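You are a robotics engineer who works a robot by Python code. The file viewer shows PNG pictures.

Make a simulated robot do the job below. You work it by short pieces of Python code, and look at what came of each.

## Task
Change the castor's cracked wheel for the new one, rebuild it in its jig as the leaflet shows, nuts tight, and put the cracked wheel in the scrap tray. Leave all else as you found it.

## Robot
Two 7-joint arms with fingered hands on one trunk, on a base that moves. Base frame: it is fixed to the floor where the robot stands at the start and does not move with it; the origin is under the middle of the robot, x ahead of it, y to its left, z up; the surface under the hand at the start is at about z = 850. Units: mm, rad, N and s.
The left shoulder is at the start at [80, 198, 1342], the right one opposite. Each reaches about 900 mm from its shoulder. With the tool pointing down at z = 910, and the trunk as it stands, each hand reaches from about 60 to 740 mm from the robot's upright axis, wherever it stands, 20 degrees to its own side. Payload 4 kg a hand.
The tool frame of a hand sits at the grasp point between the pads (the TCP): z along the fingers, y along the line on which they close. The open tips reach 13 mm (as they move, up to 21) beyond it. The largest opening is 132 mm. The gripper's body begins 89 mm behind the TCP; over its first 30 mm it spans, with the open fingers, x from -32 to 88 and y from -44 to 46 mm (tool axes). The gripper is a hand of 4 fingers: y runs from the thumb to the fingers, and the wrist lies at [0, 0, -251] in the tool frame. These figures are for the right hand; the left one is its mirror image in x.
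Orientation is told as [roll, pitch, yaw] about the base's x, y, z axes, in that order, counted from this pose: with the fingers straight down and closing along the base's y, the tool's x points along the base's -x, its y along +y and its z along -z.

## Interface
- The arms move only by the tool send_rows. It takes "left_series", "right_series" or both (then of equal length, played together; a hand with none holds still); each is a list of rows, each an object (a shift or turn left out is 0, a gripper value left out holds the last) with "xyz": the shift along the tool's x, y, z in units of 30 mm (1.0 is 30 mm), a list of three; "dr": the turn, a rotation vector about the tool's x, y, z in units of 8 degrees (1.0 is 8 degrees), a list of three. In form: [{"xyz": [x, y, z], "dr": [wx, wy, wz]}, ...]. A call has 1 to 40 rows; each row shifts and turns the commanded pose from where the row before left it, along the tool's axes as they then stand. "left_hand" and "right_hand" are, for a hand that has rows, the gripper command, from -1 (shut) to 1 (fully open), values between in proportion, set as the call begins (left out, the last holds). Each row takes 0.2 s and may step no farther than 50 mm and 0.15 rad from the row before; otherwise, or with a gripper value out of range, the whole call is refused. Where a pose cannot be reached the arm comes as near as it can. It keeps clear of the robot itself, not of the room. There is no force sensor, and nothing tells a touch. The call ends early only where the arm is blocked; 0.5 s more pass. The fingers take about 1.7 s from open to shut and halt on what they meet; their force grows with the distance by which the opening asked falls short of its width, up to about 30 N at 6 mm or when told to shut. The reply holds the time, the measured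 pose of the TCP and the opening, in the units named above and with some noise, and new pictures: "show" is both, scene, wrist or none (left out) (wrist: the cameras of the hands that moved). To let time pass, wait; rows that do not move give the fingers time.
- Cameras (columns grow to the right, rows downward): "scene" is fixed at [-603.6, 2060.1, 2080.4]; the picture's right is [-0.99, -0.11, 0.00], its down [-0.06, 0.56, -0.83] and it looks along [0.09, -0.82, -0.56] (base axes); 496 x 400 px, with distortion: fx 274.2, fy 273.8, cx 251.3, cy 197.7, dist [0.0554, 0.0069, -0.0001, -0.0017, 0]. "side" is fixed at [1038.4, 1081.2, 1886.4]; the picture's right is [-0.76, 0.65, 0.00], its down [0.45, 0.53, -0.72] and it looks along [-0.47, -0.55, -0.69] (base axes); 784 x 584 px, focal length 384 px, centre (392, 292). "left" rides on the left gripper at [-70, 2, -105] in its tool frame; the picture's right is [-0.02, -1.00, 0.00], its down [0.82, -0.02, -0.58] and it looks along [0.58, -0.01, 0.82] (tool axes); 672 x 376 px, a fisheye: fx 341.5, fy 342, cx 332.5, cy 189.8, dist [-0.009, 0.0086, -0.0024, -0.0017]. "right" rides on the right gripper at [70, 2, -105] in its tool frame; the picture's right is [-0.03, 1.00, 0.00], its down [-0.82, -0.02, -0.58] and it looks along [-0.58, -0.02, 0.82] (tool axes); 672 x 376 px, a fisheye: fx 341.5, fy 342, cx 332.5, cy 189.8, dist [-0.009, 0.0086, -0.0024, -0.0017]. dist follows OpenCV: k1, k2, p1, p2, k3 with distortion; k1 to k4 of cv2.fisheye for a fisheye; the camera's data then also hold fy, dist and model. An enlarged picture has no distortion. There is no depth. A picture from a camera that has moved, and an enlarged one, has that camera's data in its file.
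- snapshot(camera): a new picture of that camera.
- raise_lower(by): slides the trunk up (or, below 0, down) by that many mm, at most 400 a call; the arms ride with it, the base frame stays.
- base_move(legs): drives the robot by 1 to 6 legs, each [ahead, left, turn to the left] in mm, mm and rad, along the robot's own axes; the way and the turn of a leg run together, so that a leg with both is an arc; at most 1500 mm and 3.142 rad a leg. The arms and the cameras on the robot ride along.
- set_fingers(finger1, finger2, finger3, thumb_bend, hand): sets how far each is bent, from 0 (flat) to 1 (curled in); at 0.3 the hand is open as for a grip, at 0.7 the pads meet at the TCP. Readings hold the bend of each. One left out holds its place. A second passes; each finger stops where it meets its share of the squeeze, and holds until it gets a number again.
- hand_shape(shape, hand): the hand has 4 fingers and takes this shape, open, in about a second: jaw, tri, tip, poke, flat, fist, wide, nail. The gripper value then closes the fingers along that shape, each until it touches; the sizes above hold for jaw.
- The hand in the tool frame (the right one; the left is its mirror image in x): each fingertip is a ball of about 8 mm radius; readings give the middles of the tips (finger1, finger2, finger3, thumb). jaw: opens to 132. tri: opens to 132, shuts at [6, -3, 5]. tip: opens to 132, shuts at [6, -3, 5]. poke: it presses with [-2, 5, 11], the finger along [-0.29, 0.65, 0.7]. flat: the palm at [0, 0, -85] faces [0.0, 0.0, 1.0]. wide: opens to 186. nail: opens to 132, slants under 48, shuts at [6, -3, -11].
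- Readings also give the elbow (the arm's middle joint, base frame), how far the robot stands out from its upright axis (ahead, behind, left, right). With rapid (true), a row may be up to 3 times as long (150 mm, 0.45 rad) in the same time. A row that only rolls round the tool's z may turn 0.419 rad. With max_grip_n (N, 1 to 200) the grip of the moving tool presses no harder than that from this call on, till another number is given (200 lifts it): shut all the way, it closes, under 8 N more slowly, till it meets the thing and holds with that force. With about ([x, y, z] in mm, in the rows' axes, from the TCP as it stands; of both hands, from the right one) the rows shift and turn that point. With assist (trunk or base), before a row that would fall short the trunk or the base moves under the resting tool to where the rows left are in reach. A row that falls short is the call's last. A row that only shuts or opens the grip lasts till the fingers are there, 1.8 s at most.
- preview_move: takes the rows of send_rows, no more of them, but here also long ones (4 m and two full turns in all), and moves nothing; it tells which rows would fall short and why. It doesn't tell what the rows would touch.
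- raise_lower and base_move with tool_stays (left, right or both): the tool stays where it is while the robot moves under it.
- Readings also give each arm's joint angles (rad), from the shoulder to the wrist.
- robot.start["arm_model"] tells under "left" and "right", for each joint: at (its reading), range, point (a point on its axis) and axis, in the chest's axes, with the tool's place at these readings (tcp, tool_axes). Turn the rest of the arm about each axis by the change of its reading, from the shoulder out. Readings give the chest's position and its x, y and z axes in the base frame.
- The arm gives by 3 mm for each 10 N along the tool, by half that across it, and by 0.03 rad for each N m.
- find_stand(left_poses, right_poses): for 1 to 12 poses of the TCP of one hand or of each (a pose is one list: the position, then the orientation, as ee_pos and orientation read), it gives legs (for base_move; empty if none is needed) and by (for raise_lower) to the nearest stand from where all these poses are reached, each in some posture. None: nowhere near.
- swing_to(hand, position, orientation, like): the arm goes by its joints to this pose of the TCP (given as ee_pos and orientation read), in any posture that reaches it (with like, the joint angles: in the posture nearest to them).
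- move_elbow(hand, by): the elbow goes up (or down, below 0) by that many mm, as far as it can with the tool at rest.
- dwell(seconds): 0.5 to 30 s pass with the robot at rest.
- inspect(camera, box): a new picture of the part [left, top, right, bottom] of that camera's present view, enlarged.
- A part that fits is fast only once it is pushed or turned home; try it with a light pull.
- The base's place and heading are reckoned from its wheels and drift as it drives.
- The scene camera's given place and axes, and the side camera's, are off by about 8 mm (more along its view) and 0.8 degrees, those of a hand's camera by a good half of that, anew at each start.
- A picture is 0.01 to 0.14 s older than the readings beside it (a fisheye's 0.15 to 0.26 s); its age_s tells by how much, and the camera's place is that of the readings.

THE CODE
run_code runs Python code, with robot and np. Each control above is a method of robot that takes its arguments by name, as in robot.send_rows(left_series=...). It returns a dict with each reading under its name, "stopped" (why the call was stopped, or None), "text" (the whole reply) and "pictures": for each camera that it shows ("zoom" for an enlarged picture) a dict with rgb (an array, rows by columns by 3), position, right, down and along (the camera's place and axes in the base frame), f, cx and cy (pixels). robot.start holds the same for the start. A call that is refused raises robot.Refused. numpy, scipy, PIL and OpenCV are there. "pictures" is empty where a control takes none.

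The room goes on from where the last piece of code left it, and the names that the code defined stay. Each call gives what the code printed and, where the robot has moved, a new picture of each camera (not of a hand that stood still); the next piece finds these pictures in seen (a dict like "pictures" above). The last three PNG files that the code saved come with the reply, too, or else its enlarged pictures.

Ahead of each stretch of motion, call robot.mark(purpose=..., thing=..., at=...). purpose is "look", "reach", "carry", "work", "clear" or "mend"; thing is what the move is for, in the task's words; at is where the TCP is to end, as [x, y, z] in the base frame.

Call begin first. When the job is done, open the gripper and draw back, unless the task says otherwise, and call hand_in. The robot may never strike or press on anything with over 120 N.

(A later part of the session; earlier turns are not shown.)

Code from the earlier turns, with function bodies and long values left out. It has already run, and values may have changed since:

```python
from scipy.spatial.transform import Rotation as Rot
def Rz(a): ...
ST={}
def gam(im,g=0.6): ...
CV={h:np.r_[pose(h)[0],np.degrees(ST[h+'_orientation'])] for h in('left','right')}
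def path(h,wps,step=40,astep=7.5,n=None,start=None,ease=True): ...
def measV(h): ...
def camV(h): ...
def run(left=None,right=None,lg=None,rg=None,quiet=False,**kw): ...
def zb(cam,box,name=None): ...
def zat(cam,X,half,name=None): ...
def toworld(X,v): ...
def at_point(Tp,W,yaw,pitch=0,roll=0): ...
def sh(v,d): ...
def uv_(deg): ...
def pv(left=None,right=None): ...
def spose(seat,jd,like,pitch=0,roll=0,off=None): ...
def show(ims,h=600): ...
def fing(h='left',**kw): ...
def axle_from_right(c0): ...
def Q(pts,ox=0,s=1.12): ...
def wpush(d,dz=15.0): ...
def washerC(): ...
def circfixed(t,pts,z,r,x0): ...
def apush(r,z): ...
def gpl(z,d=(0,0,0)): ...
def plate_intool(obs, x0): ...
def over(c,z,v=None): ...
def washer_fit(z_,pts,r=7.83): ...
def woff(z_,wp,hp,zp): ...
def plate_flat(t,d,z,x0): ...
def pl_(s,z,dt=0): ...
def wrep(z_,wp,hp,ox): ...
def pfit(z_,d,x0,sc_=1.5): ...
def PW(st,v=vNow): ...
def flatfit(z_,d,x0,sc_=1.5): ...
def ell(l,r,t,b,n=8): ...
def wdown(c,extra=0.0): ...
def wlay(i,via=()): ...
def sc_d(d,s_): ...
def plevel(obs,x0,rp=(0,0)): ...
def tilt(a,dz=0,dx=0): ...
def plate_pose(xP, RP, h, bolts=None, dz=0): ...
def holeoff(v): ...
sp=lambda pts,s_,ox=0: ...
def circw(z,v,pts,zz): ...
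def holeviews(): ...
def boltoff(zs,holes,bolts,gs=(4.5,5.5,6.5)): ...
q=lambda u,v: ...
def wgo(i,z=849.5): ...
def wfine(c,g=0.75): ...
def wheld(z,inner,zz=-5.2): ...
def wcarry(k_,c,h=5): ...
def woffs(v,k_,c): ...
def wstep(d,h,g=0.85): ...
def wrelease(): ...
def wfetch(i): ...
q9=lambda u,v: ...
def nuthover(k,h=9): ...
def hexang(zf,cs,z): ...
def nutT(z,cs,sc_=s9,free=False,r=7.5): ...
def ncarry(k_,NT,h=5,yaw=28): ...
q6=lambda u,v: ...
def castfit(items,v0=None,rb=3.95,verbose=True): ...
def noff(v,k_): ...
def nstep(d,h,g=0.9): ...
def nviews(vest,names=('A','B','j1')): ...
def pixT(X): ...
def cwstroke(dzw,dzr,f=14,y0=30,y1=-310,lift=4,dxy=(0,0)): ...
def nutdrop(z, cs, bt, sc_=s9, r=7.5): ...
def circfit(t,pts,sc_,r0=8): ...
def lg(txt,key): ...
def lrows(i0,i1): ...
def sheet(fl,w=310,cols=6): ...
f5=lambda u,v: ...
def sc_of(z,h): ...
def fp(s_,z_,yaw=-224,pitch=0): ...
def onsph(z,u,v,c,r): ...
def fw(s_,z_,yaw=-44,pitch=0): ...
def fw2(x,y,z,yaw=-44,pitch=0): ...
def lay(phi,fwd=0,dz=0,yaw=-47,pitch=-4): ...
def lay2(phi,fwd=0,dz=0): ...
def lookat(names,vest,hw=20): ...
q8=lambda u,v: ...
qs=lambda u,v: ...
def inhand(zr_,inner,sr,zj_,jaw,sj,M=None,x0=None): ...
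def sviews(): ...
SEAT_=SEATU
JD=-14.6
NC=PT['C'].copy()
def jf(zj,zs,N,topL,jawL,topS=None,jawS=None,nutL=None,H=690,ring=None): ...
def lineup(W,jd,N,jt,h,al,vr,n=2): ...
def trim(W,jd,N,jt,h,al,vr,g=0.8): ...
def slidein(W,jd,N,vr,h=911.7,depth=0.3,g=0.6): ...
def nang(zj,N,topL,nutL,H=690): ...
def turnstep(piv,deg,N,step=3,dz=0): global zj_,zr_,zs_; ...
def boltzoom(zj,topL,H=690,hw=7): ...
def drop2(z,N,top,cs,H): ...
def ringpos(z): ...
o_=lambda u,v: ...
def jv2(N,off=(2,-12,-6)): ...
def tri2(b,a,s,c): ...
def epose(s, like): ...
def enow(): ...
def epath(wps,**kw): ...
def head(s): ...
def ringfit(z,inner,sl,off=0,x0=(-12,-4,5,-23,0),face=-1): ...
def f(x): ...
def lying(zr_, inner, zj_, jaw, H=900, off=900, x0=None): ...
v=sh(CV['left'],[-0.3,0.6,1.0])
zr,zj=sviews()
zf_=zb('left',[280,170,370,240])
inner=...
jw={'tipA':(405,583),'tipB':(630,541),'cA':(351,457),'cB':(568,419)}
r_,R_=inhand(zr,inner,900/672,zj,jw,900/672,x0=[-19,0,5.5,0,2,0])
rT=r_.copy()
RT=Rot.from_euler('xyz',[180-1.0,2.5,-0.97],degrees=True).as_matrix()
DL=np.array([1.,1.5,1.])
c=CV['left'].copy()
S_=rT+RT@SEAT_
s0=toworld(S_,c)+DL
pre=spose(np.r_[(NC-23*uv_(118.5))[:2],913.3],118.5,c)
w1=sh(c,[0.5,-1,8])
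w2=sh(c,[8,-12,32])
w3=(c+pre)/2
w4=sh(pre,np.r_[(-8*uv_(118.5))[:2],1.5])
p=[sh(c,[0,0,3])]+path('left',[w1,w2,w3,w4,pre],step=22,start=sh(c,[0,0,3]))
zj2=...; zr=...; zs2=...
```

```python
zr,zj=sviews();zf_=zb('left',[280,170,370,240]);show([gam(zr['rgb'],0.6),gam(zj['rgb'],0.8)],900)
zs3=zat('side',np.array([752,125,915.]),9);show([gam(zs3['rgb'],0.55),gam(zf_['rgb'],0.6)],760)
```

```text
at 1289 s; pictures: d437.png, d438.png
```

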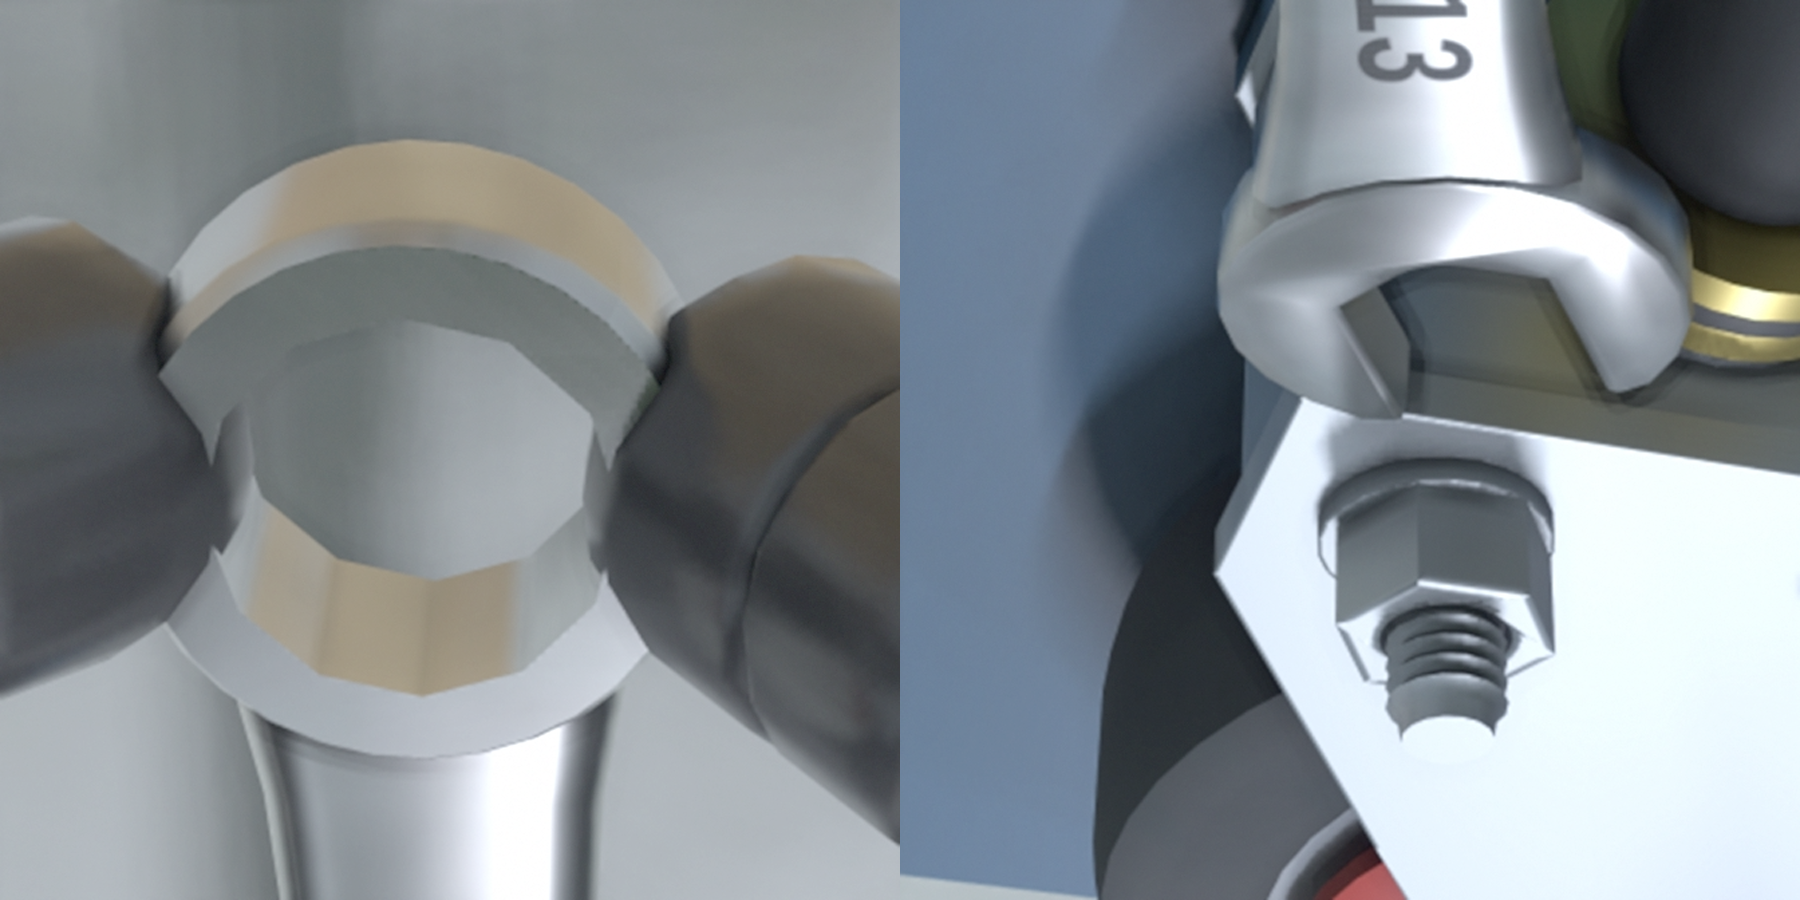

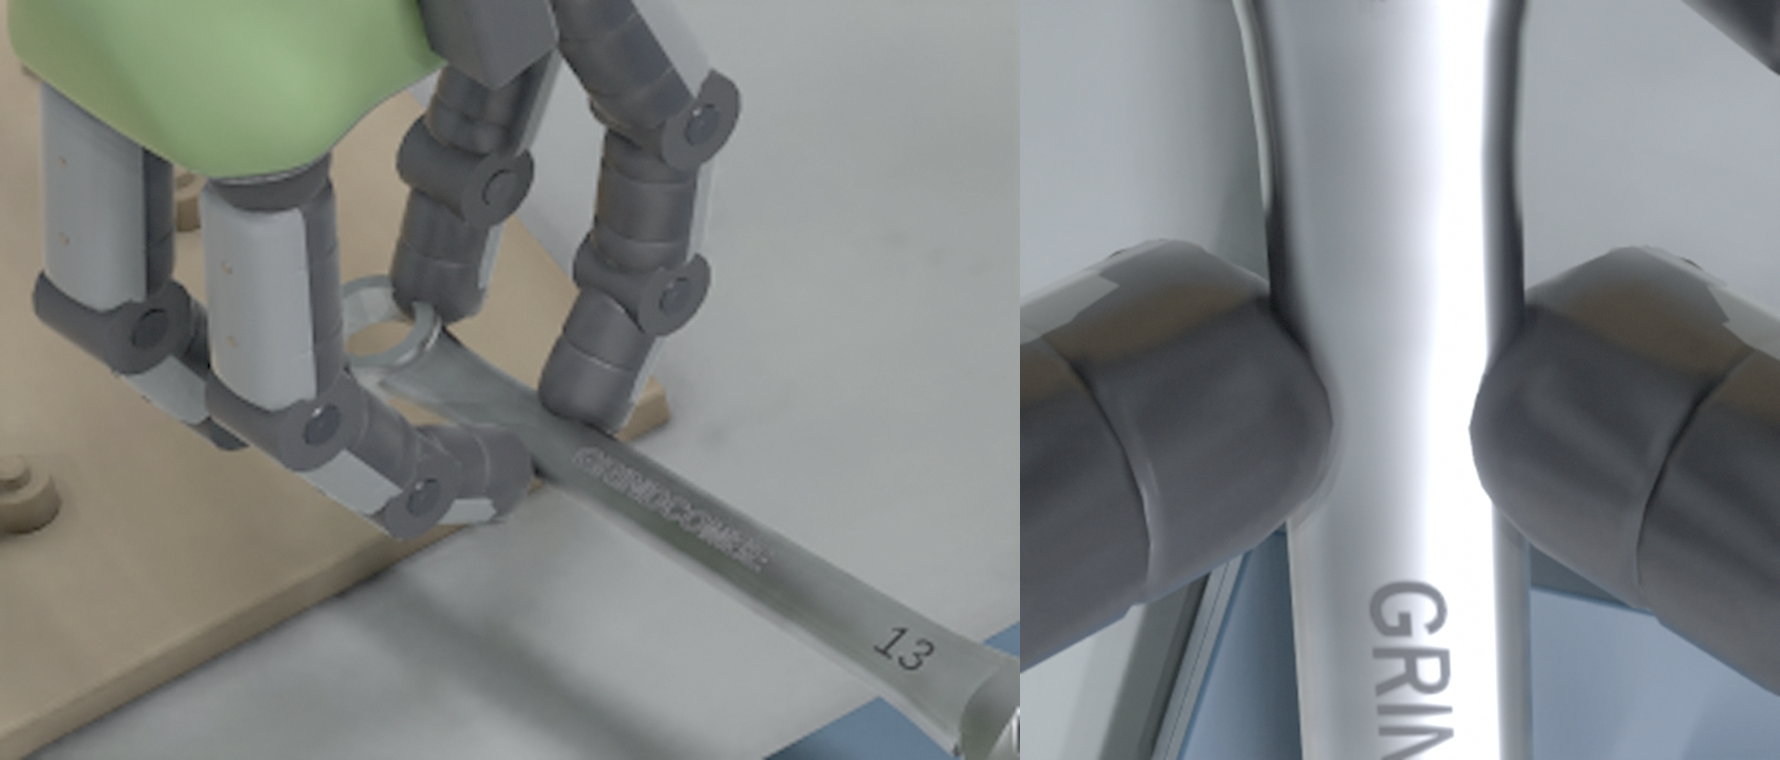

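```python
inner=[(398,318),(510,342),(590,412),(594,597),(526,667),(425,694),(319,671),(241,604)]
jw={'tipA':(497,414),'tipB':(713,391),'cA':(440,305),'cB':(645,279)}
r_,R_=inhand(zr,inner,900/672,zj,jw,900/672,x0=[-17,0,8,0,0,0])
W,jd_,vr=jf(zj2,zs2,NC,(514,686),{'tipA':(463,360),'tipB':(680,336),'cA':(407,251),'cB':(612,224)},o_(610,497),{'tipA':o_(534,526),'tipB':o_(586,440),'cA':o_(440,496),'cB':o_(488,421)},[(403,569),(485,526),(593,540),(621,597)],H=900,ring=r_)
```

```text
ring mid [-17.83   0.46   6.93] roll,pitch,yaw [ 0.91 -1.06 -3.03] seat [133.03  -9.53   9.7 ] handle@front [19.1 -1.5  7.6] res 2.1
  anchor side [-0.7 -0.4  0.6]
hand d [ 1.1 -2.5  2.4] spanner rpy [  1.9   3.6 106.3] res 4.7
seat [712.1 243.5 905.1] jd 120.9 along -24.8 lat 8.6
nut (np.float64(913.97), np.float64(59.0), np.float64(1.4))
at 1289 s; pictures: none, as the robot has not moved
```

```python
rT=r_.copy();RT=R_.copy();DL=np.array([1.1,-1.5,2.2])
c=CV['left'].copy();S_=rT+RT@SEAT_;print((toworld(S_,c)+DL).round(1))
def sp_(seat,hd,pitch=0,roll=0,like=None,off=None): return spose(seat,hd-JD,CV['left'] if like is None else like,pitch,roll,off)
ringT=np.array([687,125.,868.6]);seatT=ringT+Rz(np.radians(118))@SEAT_+[0,0,0.8];off=np.array([0.8,1.2,1.0])
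w=[sp_([713,230,908],107,2.6,1.5),sp_([682,225,907],110,1.5,1),sp_([640,238,888],115,0.5,0.5,off=off),sp_(seatT+[0,0,4],118,-0.3,off=off),sp_(seatT,118,-0.3,off=off)]
p=path('left',w,step=18);print(np.array([toworld(S_,v)+DL for v in p]).round(0),p[-1].round(1))
if pv(left=p):
    robot.mark(purpose='mend',thing='spanner (lay on the jig to grip anew)',at=[float(a) for a in p[-1][:3]])
    run(left=p+[p[-1]]*2);print(ST['left_fingertips'])
    zr,zj=sviews();show([gam(zr['rgb'],0.6),gam(zj['rgb'],0.8)],900)
    zs=zat('side',np.array([660,195,872.]),38);show([gam(zs['rgb'],0.7)],760)
```

```text
[712.5 244.6 904.7]
[[714. 236. 907.]
 [699. 227. 908.]
 [678. 225. 906.]
 [659. 228. 899.]
 [643. 234. 891.]
 [628. 243. 885.]
 [616. 253. 878.]
 [615. 255. 871.]] [678.2 139.6 875.    0.8   1.4 -65. ]
every row is in reach
1290.8 l cmd [678.2 139.6 875.    0.8   1.4 -65. ] err [ 1.57 -0.37  1.54  0.08 -0.04 -0.13] camerr [ 2.26  0.32  1.3   0.11 -0.06 -0.21] w 12.9 q [-0.154, -0.51, 1.517, 0.897, 0.909, -2.442, 1.522] chestz 1268.7
[[-17.6, 14.9, 5.0], [18.3, 9.8, 6.1], [18.4, -12.5, 6.5], [-17.8, -12.8, 3.9]]
at 1291 s; pictures: scene, left, side, d439.png, d440.png
```

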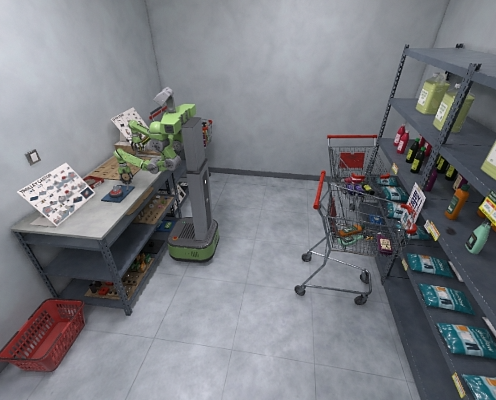

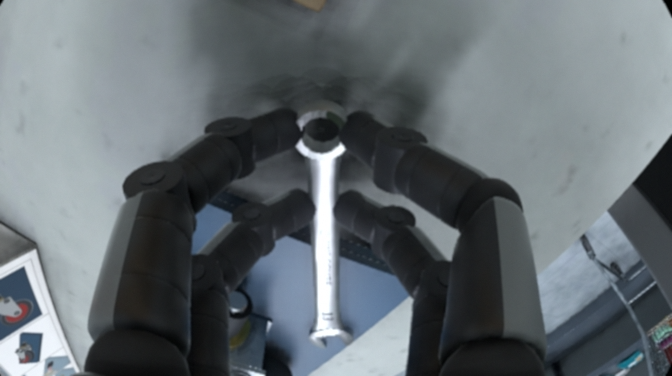

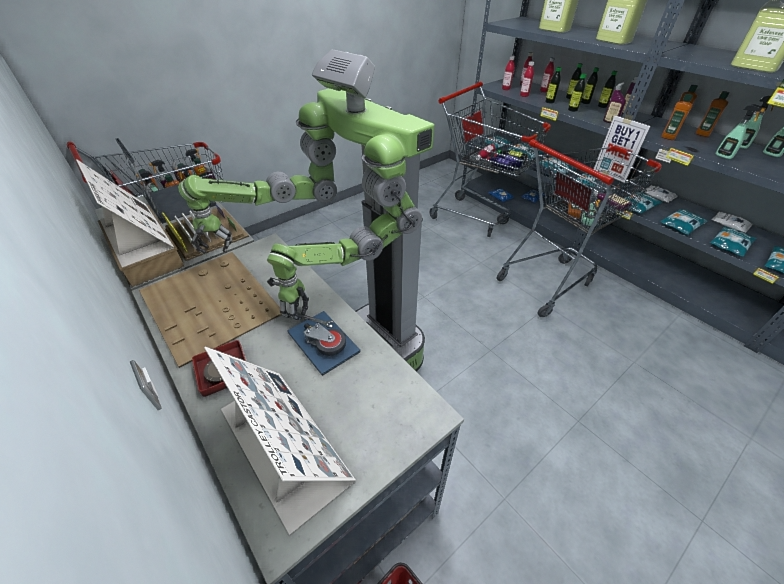

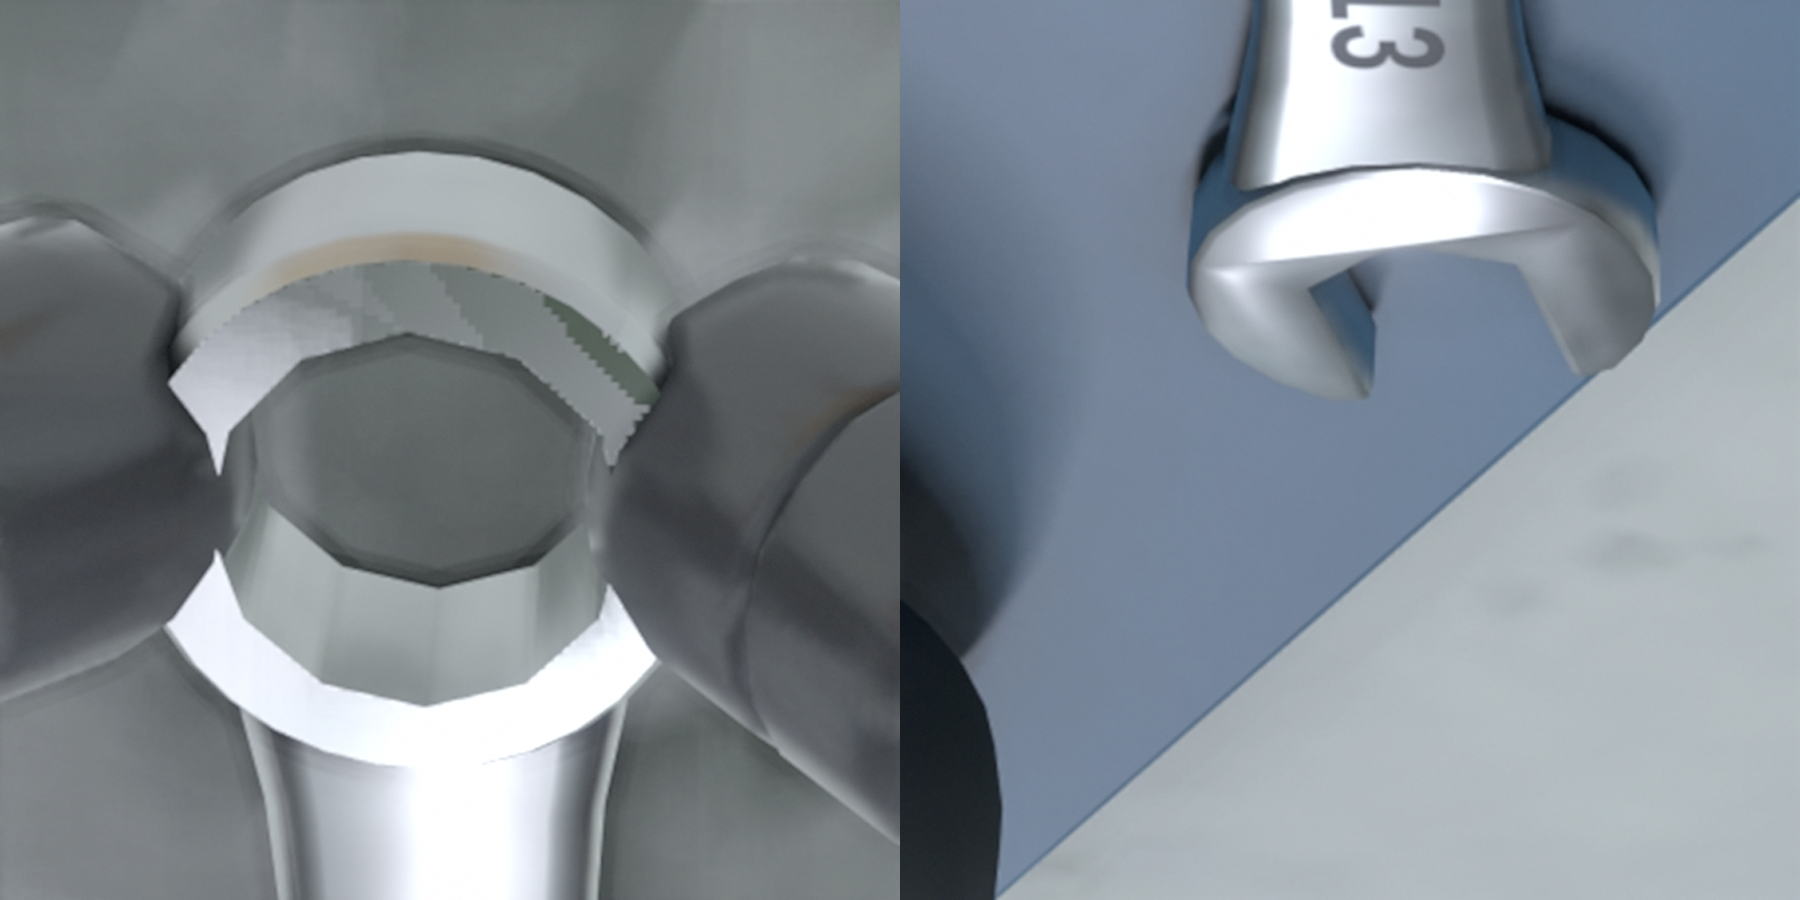

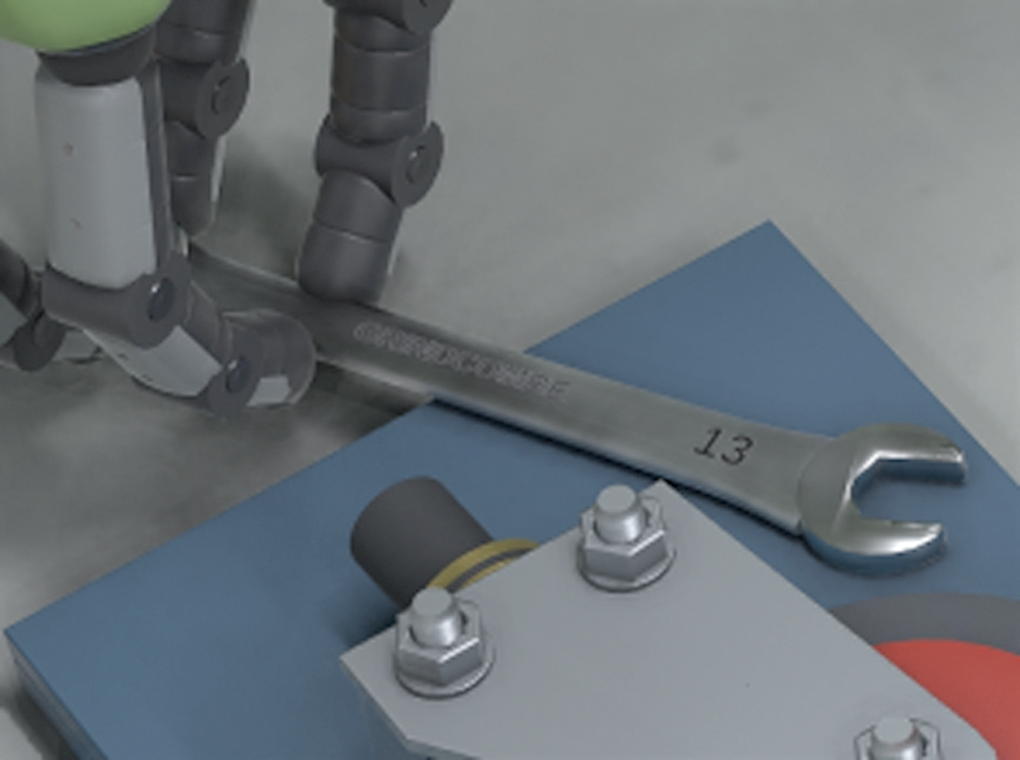

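```python
fing(finger1=0.615,finger2=0.635,finger3=0.635,thumb_bend=0.615)
zr,zj=sviews();show([gam(zr['rgb'],0.6),gam(zj['rgb'],0.8)],900)
```

```text
1291.6 left [[-17.9, 23.4, 4.8], [17.9, 19.2, 4.9], [18.3, -20.0, 6.0], [-18.4, -22.0, 5.4]] err [ 1.9 -0.9  1.   0.1  0.1 -0.2]
at 1292 s; pictures: scene, left, side, d441.png
```

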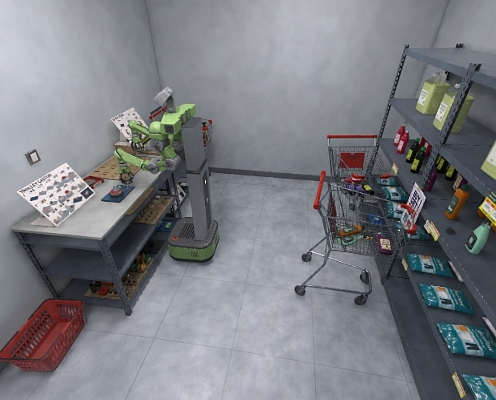

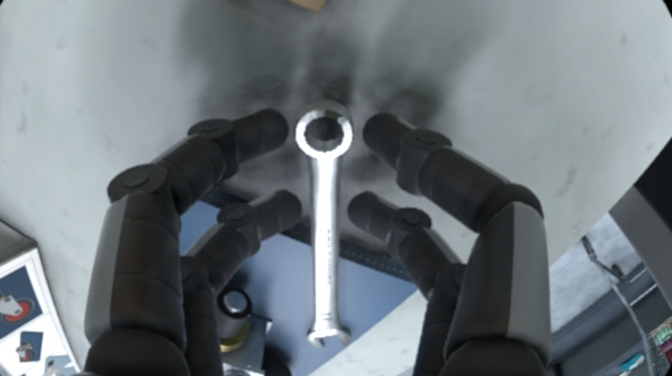

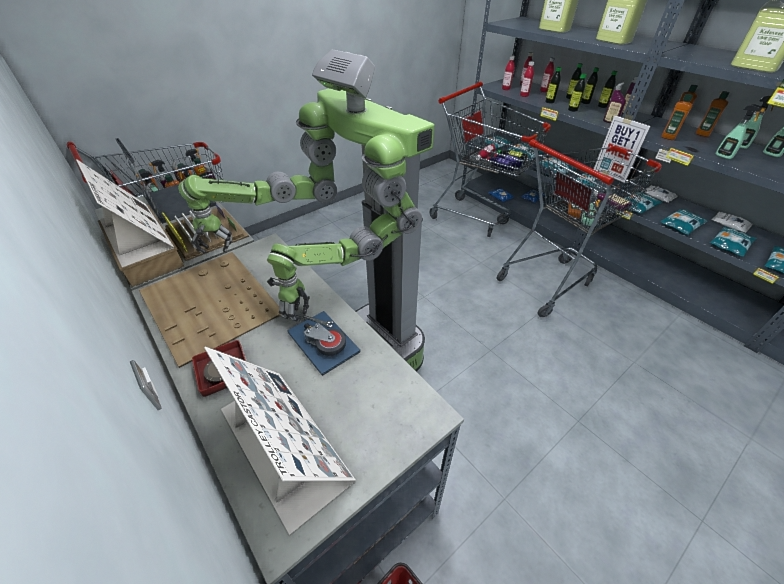

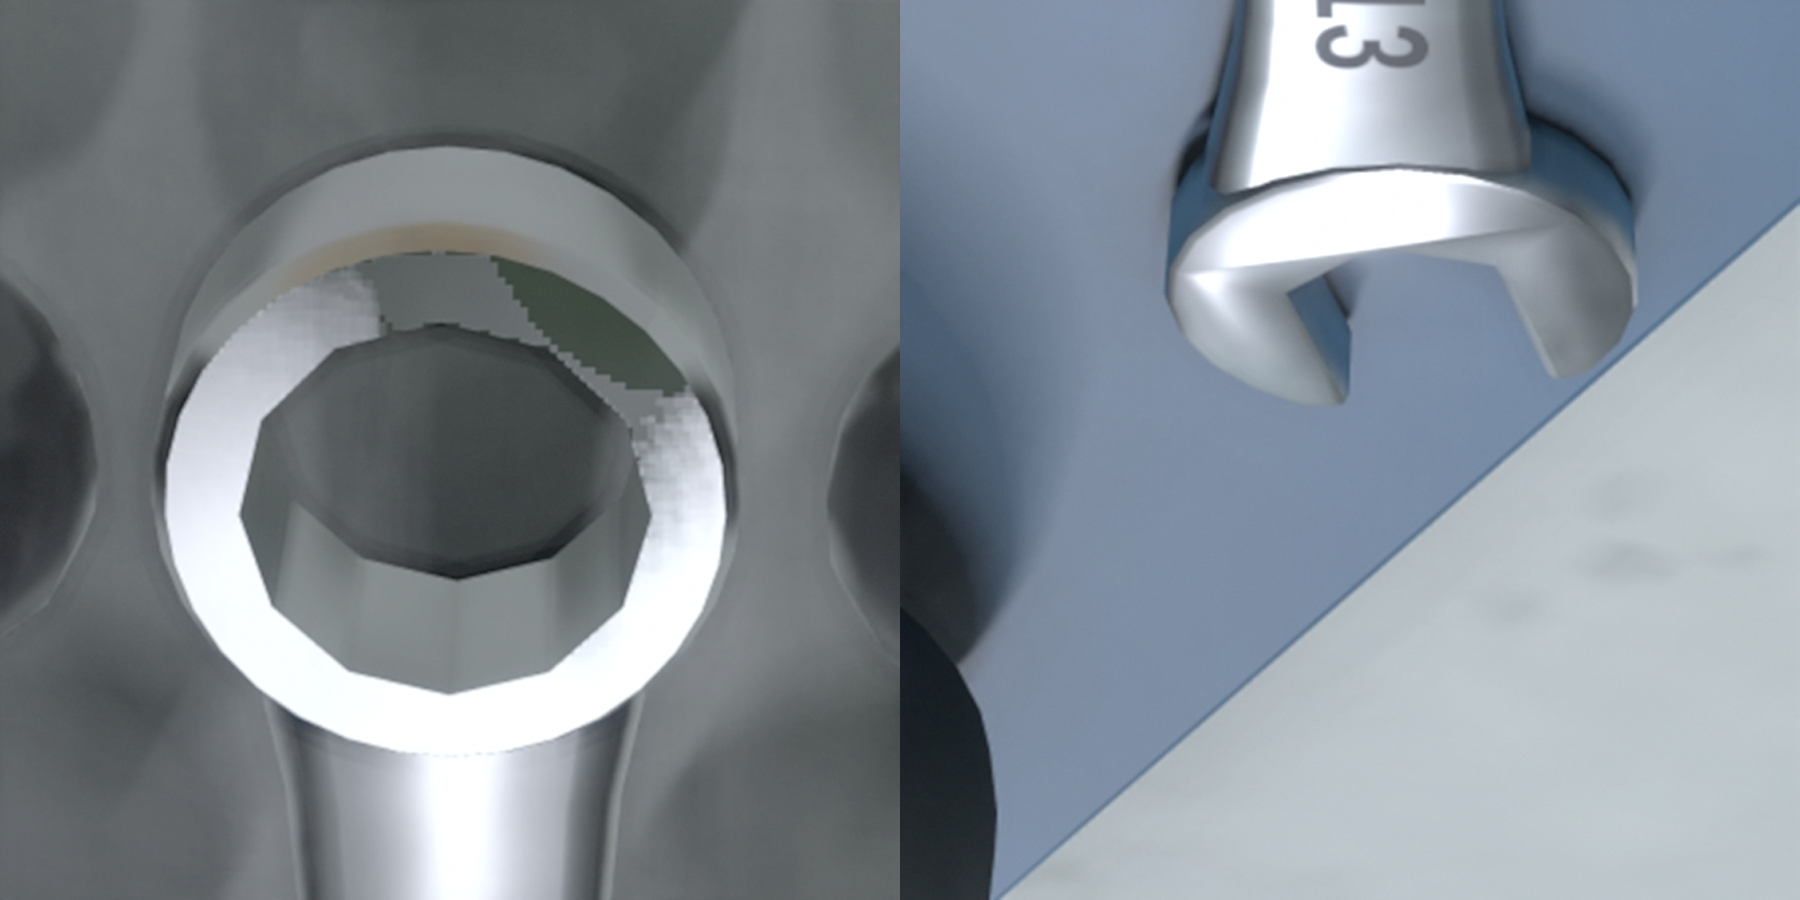

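```python
inner=[(334,348),(441,323),(549,346),(628,420),(651,516),(622,608),(550,672),(449,694),(347,671),(271,605),(240,514),(260,421)]
jw={'tipA':(441,402),'tipB':(657,377),'cA':(387,292),'cB':(596,266)}
r_,R_=inhand(zr,inner,900/672,zj,jw,900/672,x0=[-17,0,8,0,0,0])
xl,vl=lying(zr,inner,zj,{k_:(u+900,v) for k_,(u,v) in jw.items()})
```

```text
ring mid [-17.64  -0.67   7.23] roll,pitch,yaw [-0.04 -1.32 -1.33] seat [133.43  -6.17  10.71] handle@front [19.3 -1.5  8.1] res 2.1
ring [685.  123.5 867.2] rpy [ -0.7  -0.2 116.1] in tool [-17.6  -0.7   7.3] res 1.9
at 1292 s; pictures: none, as the robot has not moved
```

```python
c=CV['left'].copy();dv=(measV('left')[3:]+camV('left')[3:])/2-c[3:];print(dv.round(2))
v=at_point([-18.2,-1.0,4.7],xl[:3],116.1-180-dv[2],-2.8-dv[1],0-dv[0]);print(v.round(1))
robot.mark(purpose='mend',thing='spanner (grip anew)',at=[float(a) for a in v[:3]])
run(left=[(c+v)/2,v,v])
zr,zj=sviews();show([gam(zr['rgb'],0.6),gam(zj['rgb'],0.8)],900)
```

```text
[ 0.06  0.06 -0.16]
[677.8 140.5 871.   -0.1  -2.9 -63.7]
1292.6 l cmd [677.8 140.5 871.   -0.1  -2.9 -63.7] err [ 1.92  0.41  0.22  0.    0.16 -0.14] camerr [ 3.28  1.1   0.27 -0.15  0.18 -0.07] w 30.0 q [-0.105, -0.539, 1.508, 0.93, 0.948, -2.395, 1.484] chestz 1268.7
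at 1293 s; pictures: scene, left, side, d442.png
```

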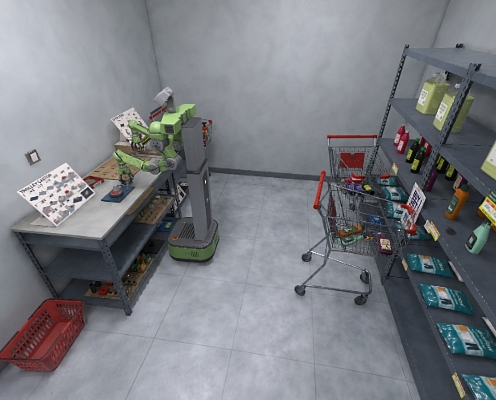

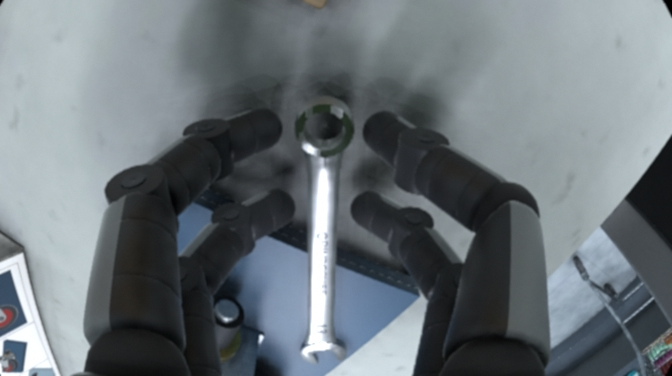

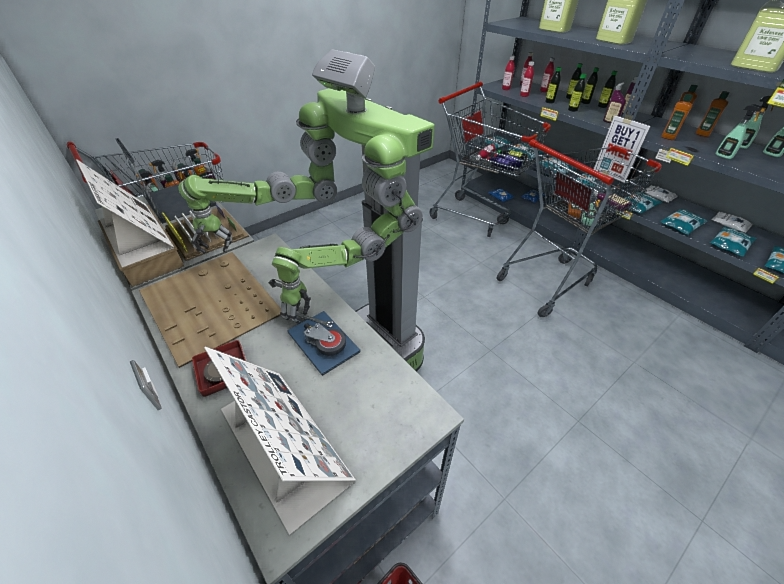

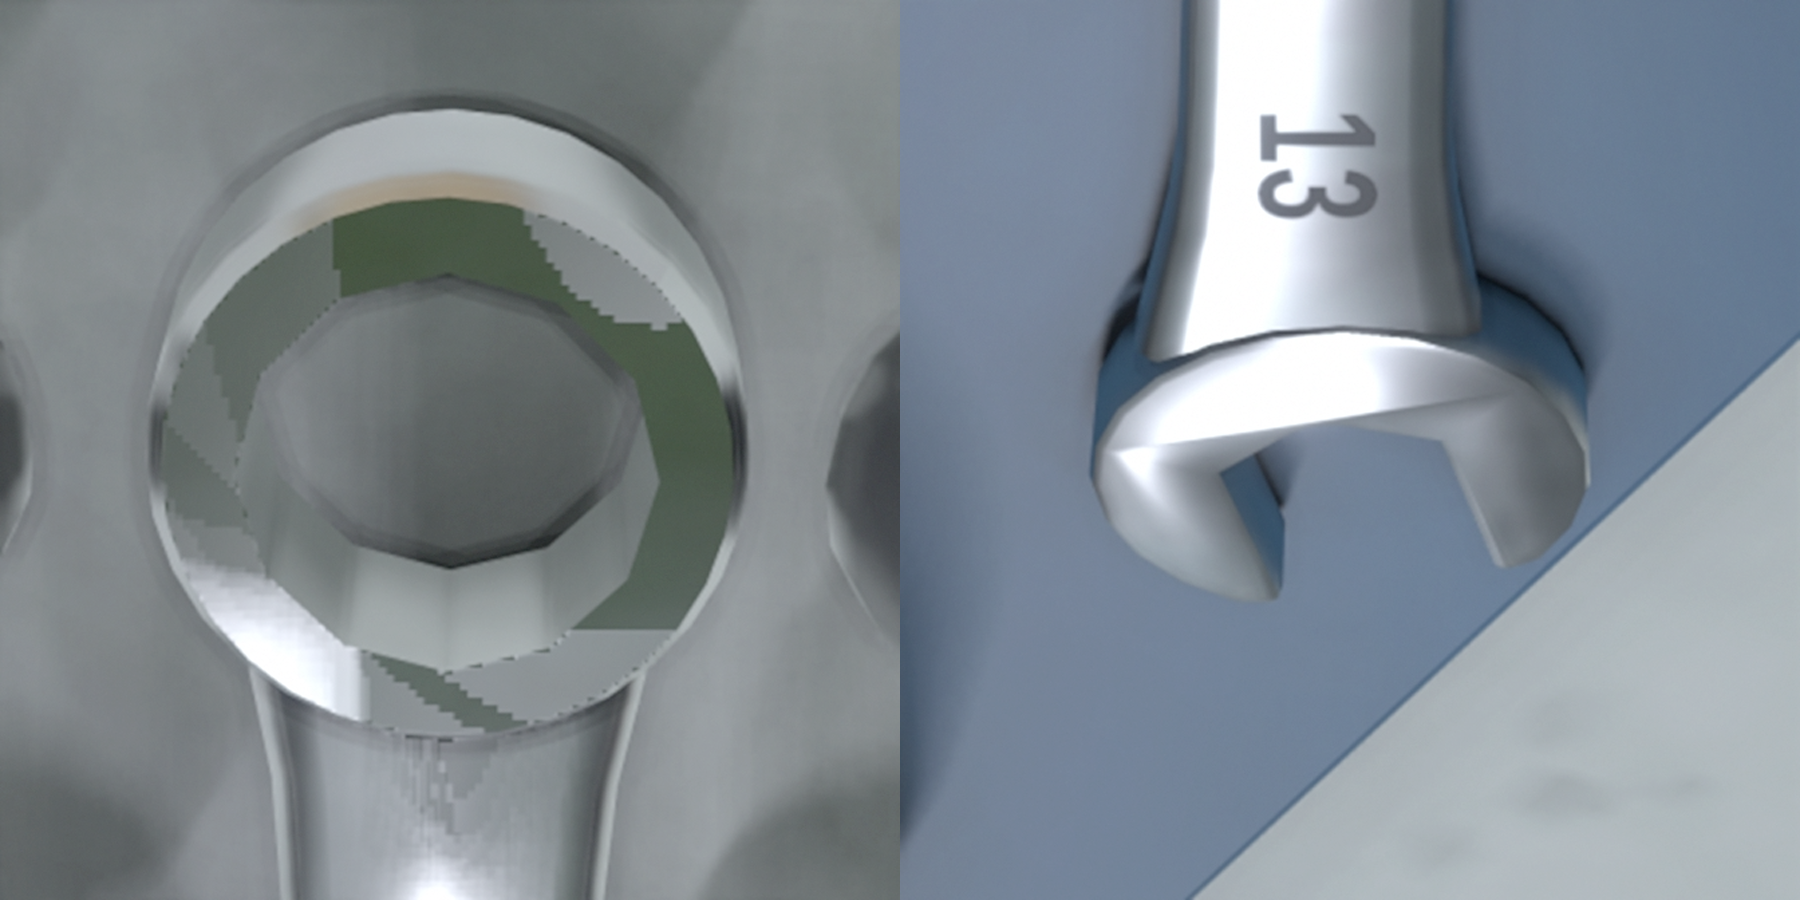

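```python
inner=[(338,298),(448,273),(562,303),(637,380),(659,481),(629,579),(552,650),(445,671),(342,643),(265,573),(237,474),(259,375)]
jw={'tipA':(374,599),'tipB':(601,566),'cA':(321,472),'cB':(542,441)}
r_,R_=inhand(zr,inner,900/672,zj,jw,900/672,x0=[-18,0,5,0,2,0])
```

```text
ring mid [-19.9   -0.76   4.9 ] roll,pitch,yaw [-0.32  2.64  0.06] seat [131.14  -2.6   -2.04] handle@front [17.1 -0.7  3.2] res 2.6
at 1293 s; pictures: none, as the robot has not moved
```

```python
fing(finger1=0.675,finger2=0.708,finger3=0.682,thumb_bend=0.652)
print(ST['left_bend'])
zr,zj=sviews();zf_=zb('left',[280,170,370,240]);show([gam(zr['rgb'],0.6),gam(zj['rgb'],0.8)],900);show([gam(zf_['rgb'],0.6)],600)
```

```text
1293.9 left [[-17.3, 13.4, 6.5], [18.5, 9.6, 7.1], [18.5, -14.0, 6.4], [-19.2, -17.1, 7.4]] err [ 1.6  0.4  0.2  0.   0.2 -0.1]
[0.67, 0.68, 0.66, 0.66]
at 1294 s; pictures: scene, left, side, d443.png, d444.png
```

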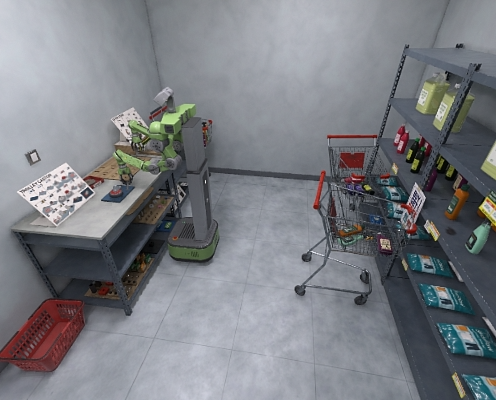

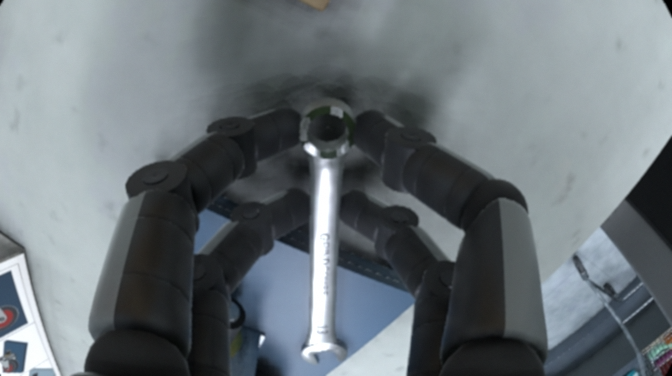

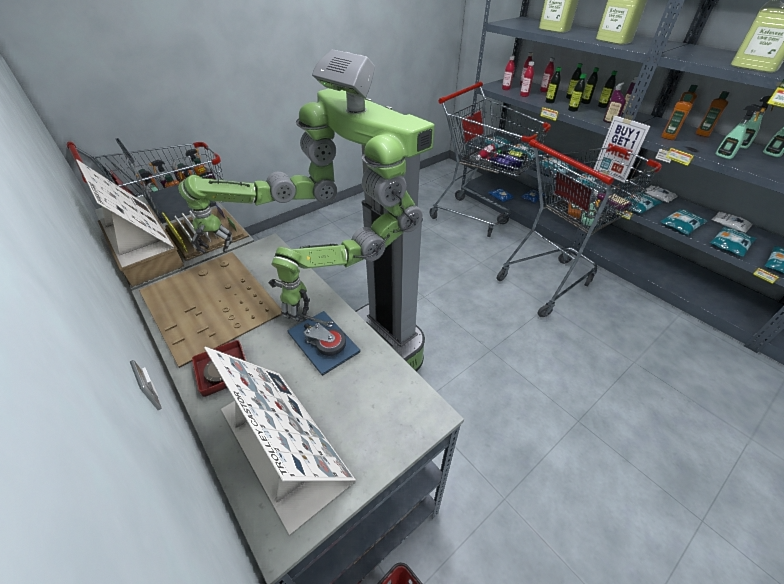

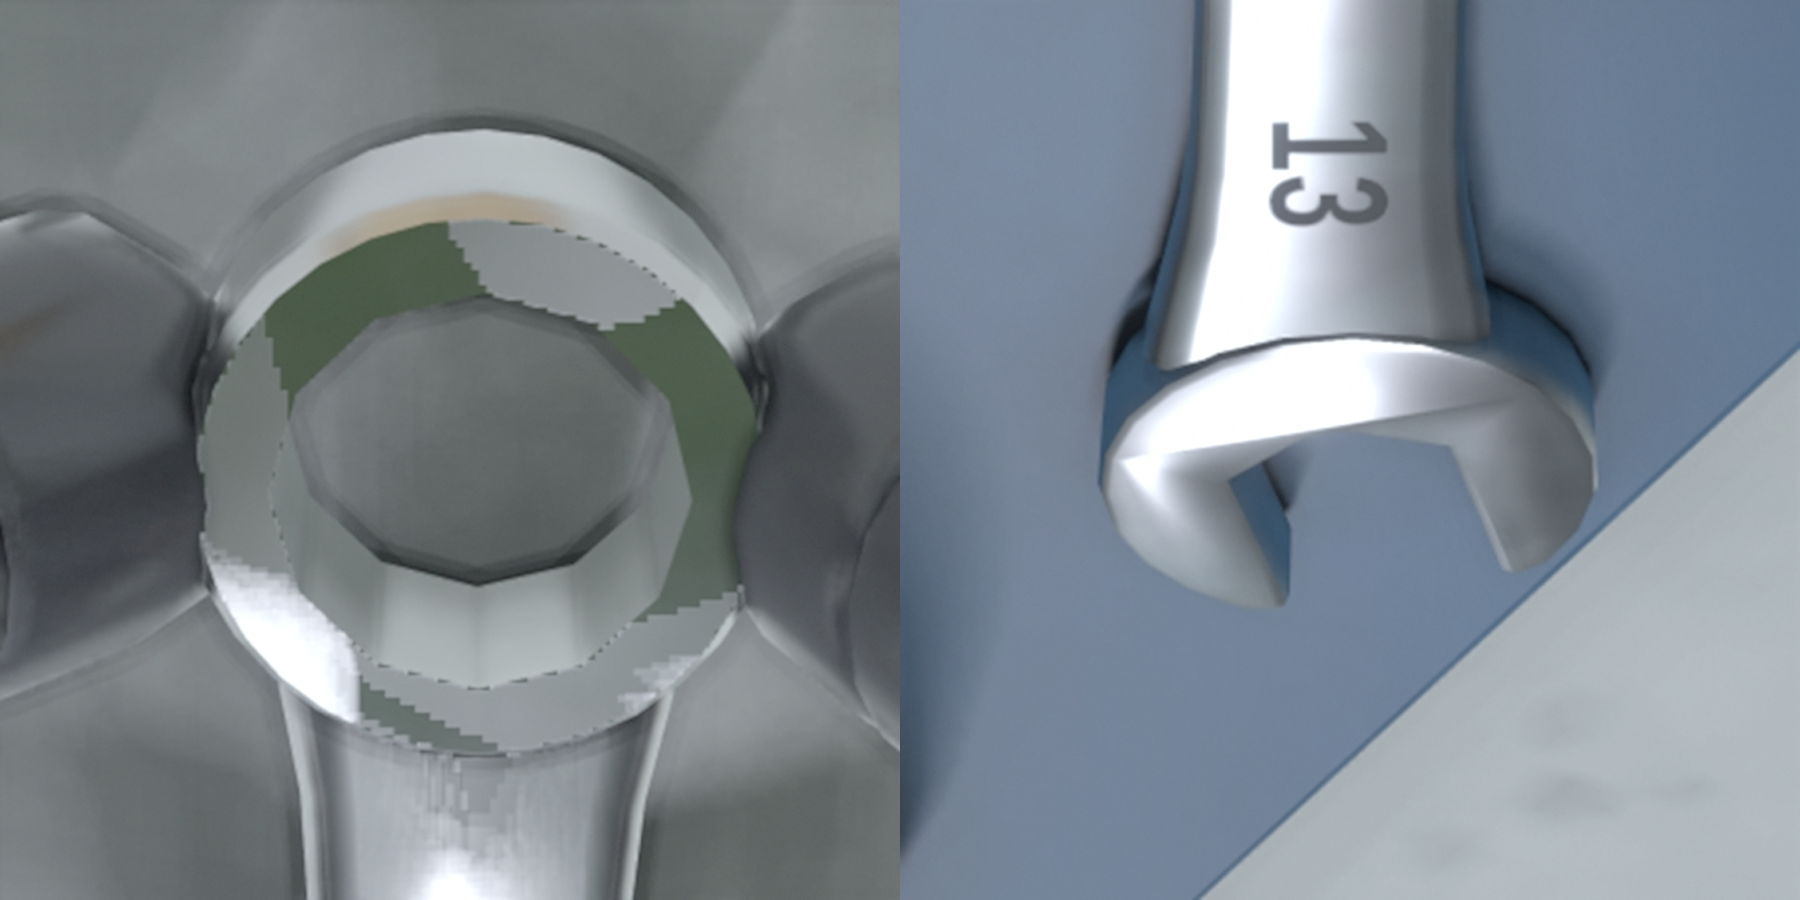

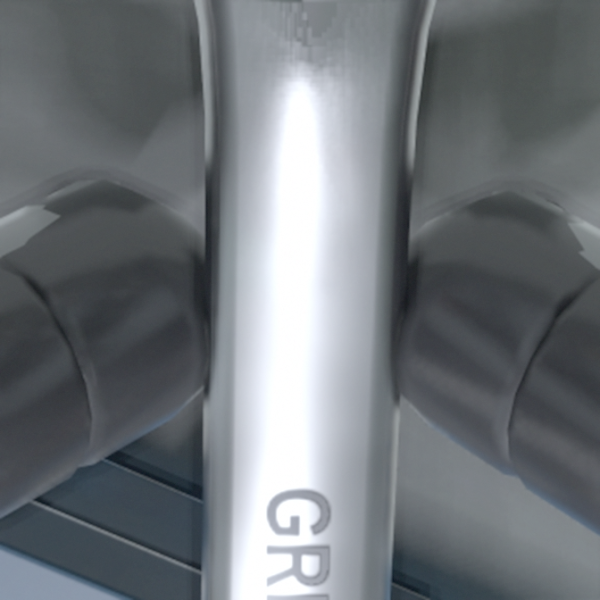

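```python
inner=[(372,319),(483,294),(595,322),(670,399),(692,499),(662,596),(585,665),(479,689),(376,661),(299,590),(271,492),(293,395)]
jw={'tipA':(381,605),'tipB':(607,570),'cA':(328,480),'cB':(549,446)}
r_,R_=inhand(zr,inner,900/672,zj,jw,900/672,x0=[-18,0,5,0,2,0])
rT=r_.copy();RT=R_.copy();DL=np.array([1.3,-1.5,2.2])
c=CV['left'].copy();S_=rT+RT@SEAT_;s0=toworld(S_,c)+[2,0.7,0.5];print(s0.round(1))
pre=spose(np.r_[(NC-23*uv_(119))[:2],913.3],119,c);print(pre.round(1))
w1=sh(c,[0.5,-1,8]);w2=sh(c,[8,-12,32]);w3=(c+pre)/2;w3[1]=c[1]-24;w3[2]=pre[2]+3
w4=sh(pre,np.r_[(-8*uv_(119))[:2],1.5]);w4[0]-=12
p=[sh(c,[0,0,2])]+path('left',[w1,w2,w3,w4,pre],step=17,start=sh(c,[0,0,2]))
print(np.array([toworld(S_,v)+DL for v in p]).round(0))
if pv(left=p):
    robot.mark(purpose='carry',thing='spanner to nut C',at=[float(a) for a in p[-1][:3]])
    run(left=p+[p[-1]]*2)
    zj2,zs2=jv2(NC);zr=zb('left',[285,90,365,170]);show([gam(zr['rgb'],0.6)],450)
```

```text
ring mid [-19.16  -1.92   5.03] roll,pitch,yaw [-0.75  2.68  0.34] seat [131.89  -3.01  -2.  ] handle@front [17.8 -1.7  3.3] res 2.6
[618.8 258.1 866.9]
[753.1 123.8 915.2  -0.8  -2.7 -75.2]
[[618. 256. 871.]
 [619. 254. 878.]
 [622. 248. 893.]
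 [630. 242. 905.]
 [647. 238. 912.]
 [669. 238. 916.]
 [693. 241. 916.]
 [713. 243. 914.]
 [718. 249. 913.]]
every row is in reach
1296.2 l cmd [753.1 123.8 915.2  -0.8  -2.7 -75.2] err [-0.59 -1.7  -0.21  0.02 -0.08  0.28] camerr [ 0.6   0.15  0.66 -0.1  -0.2   0.14] w 15.7 q [-0.122, -0.101, 1.414, 0.627, 1.042, -2.506, 1.395] chestz 1266.8
[[-18.5, 14.0, 6.7], [18.5, 9.6, 7.1], [18.5, -14.0, 6.4], [-19.6, -17.2, 6.1]]
at 1296 s; pictures: scene, left, side, d445.png, d446.png, d447.png
```

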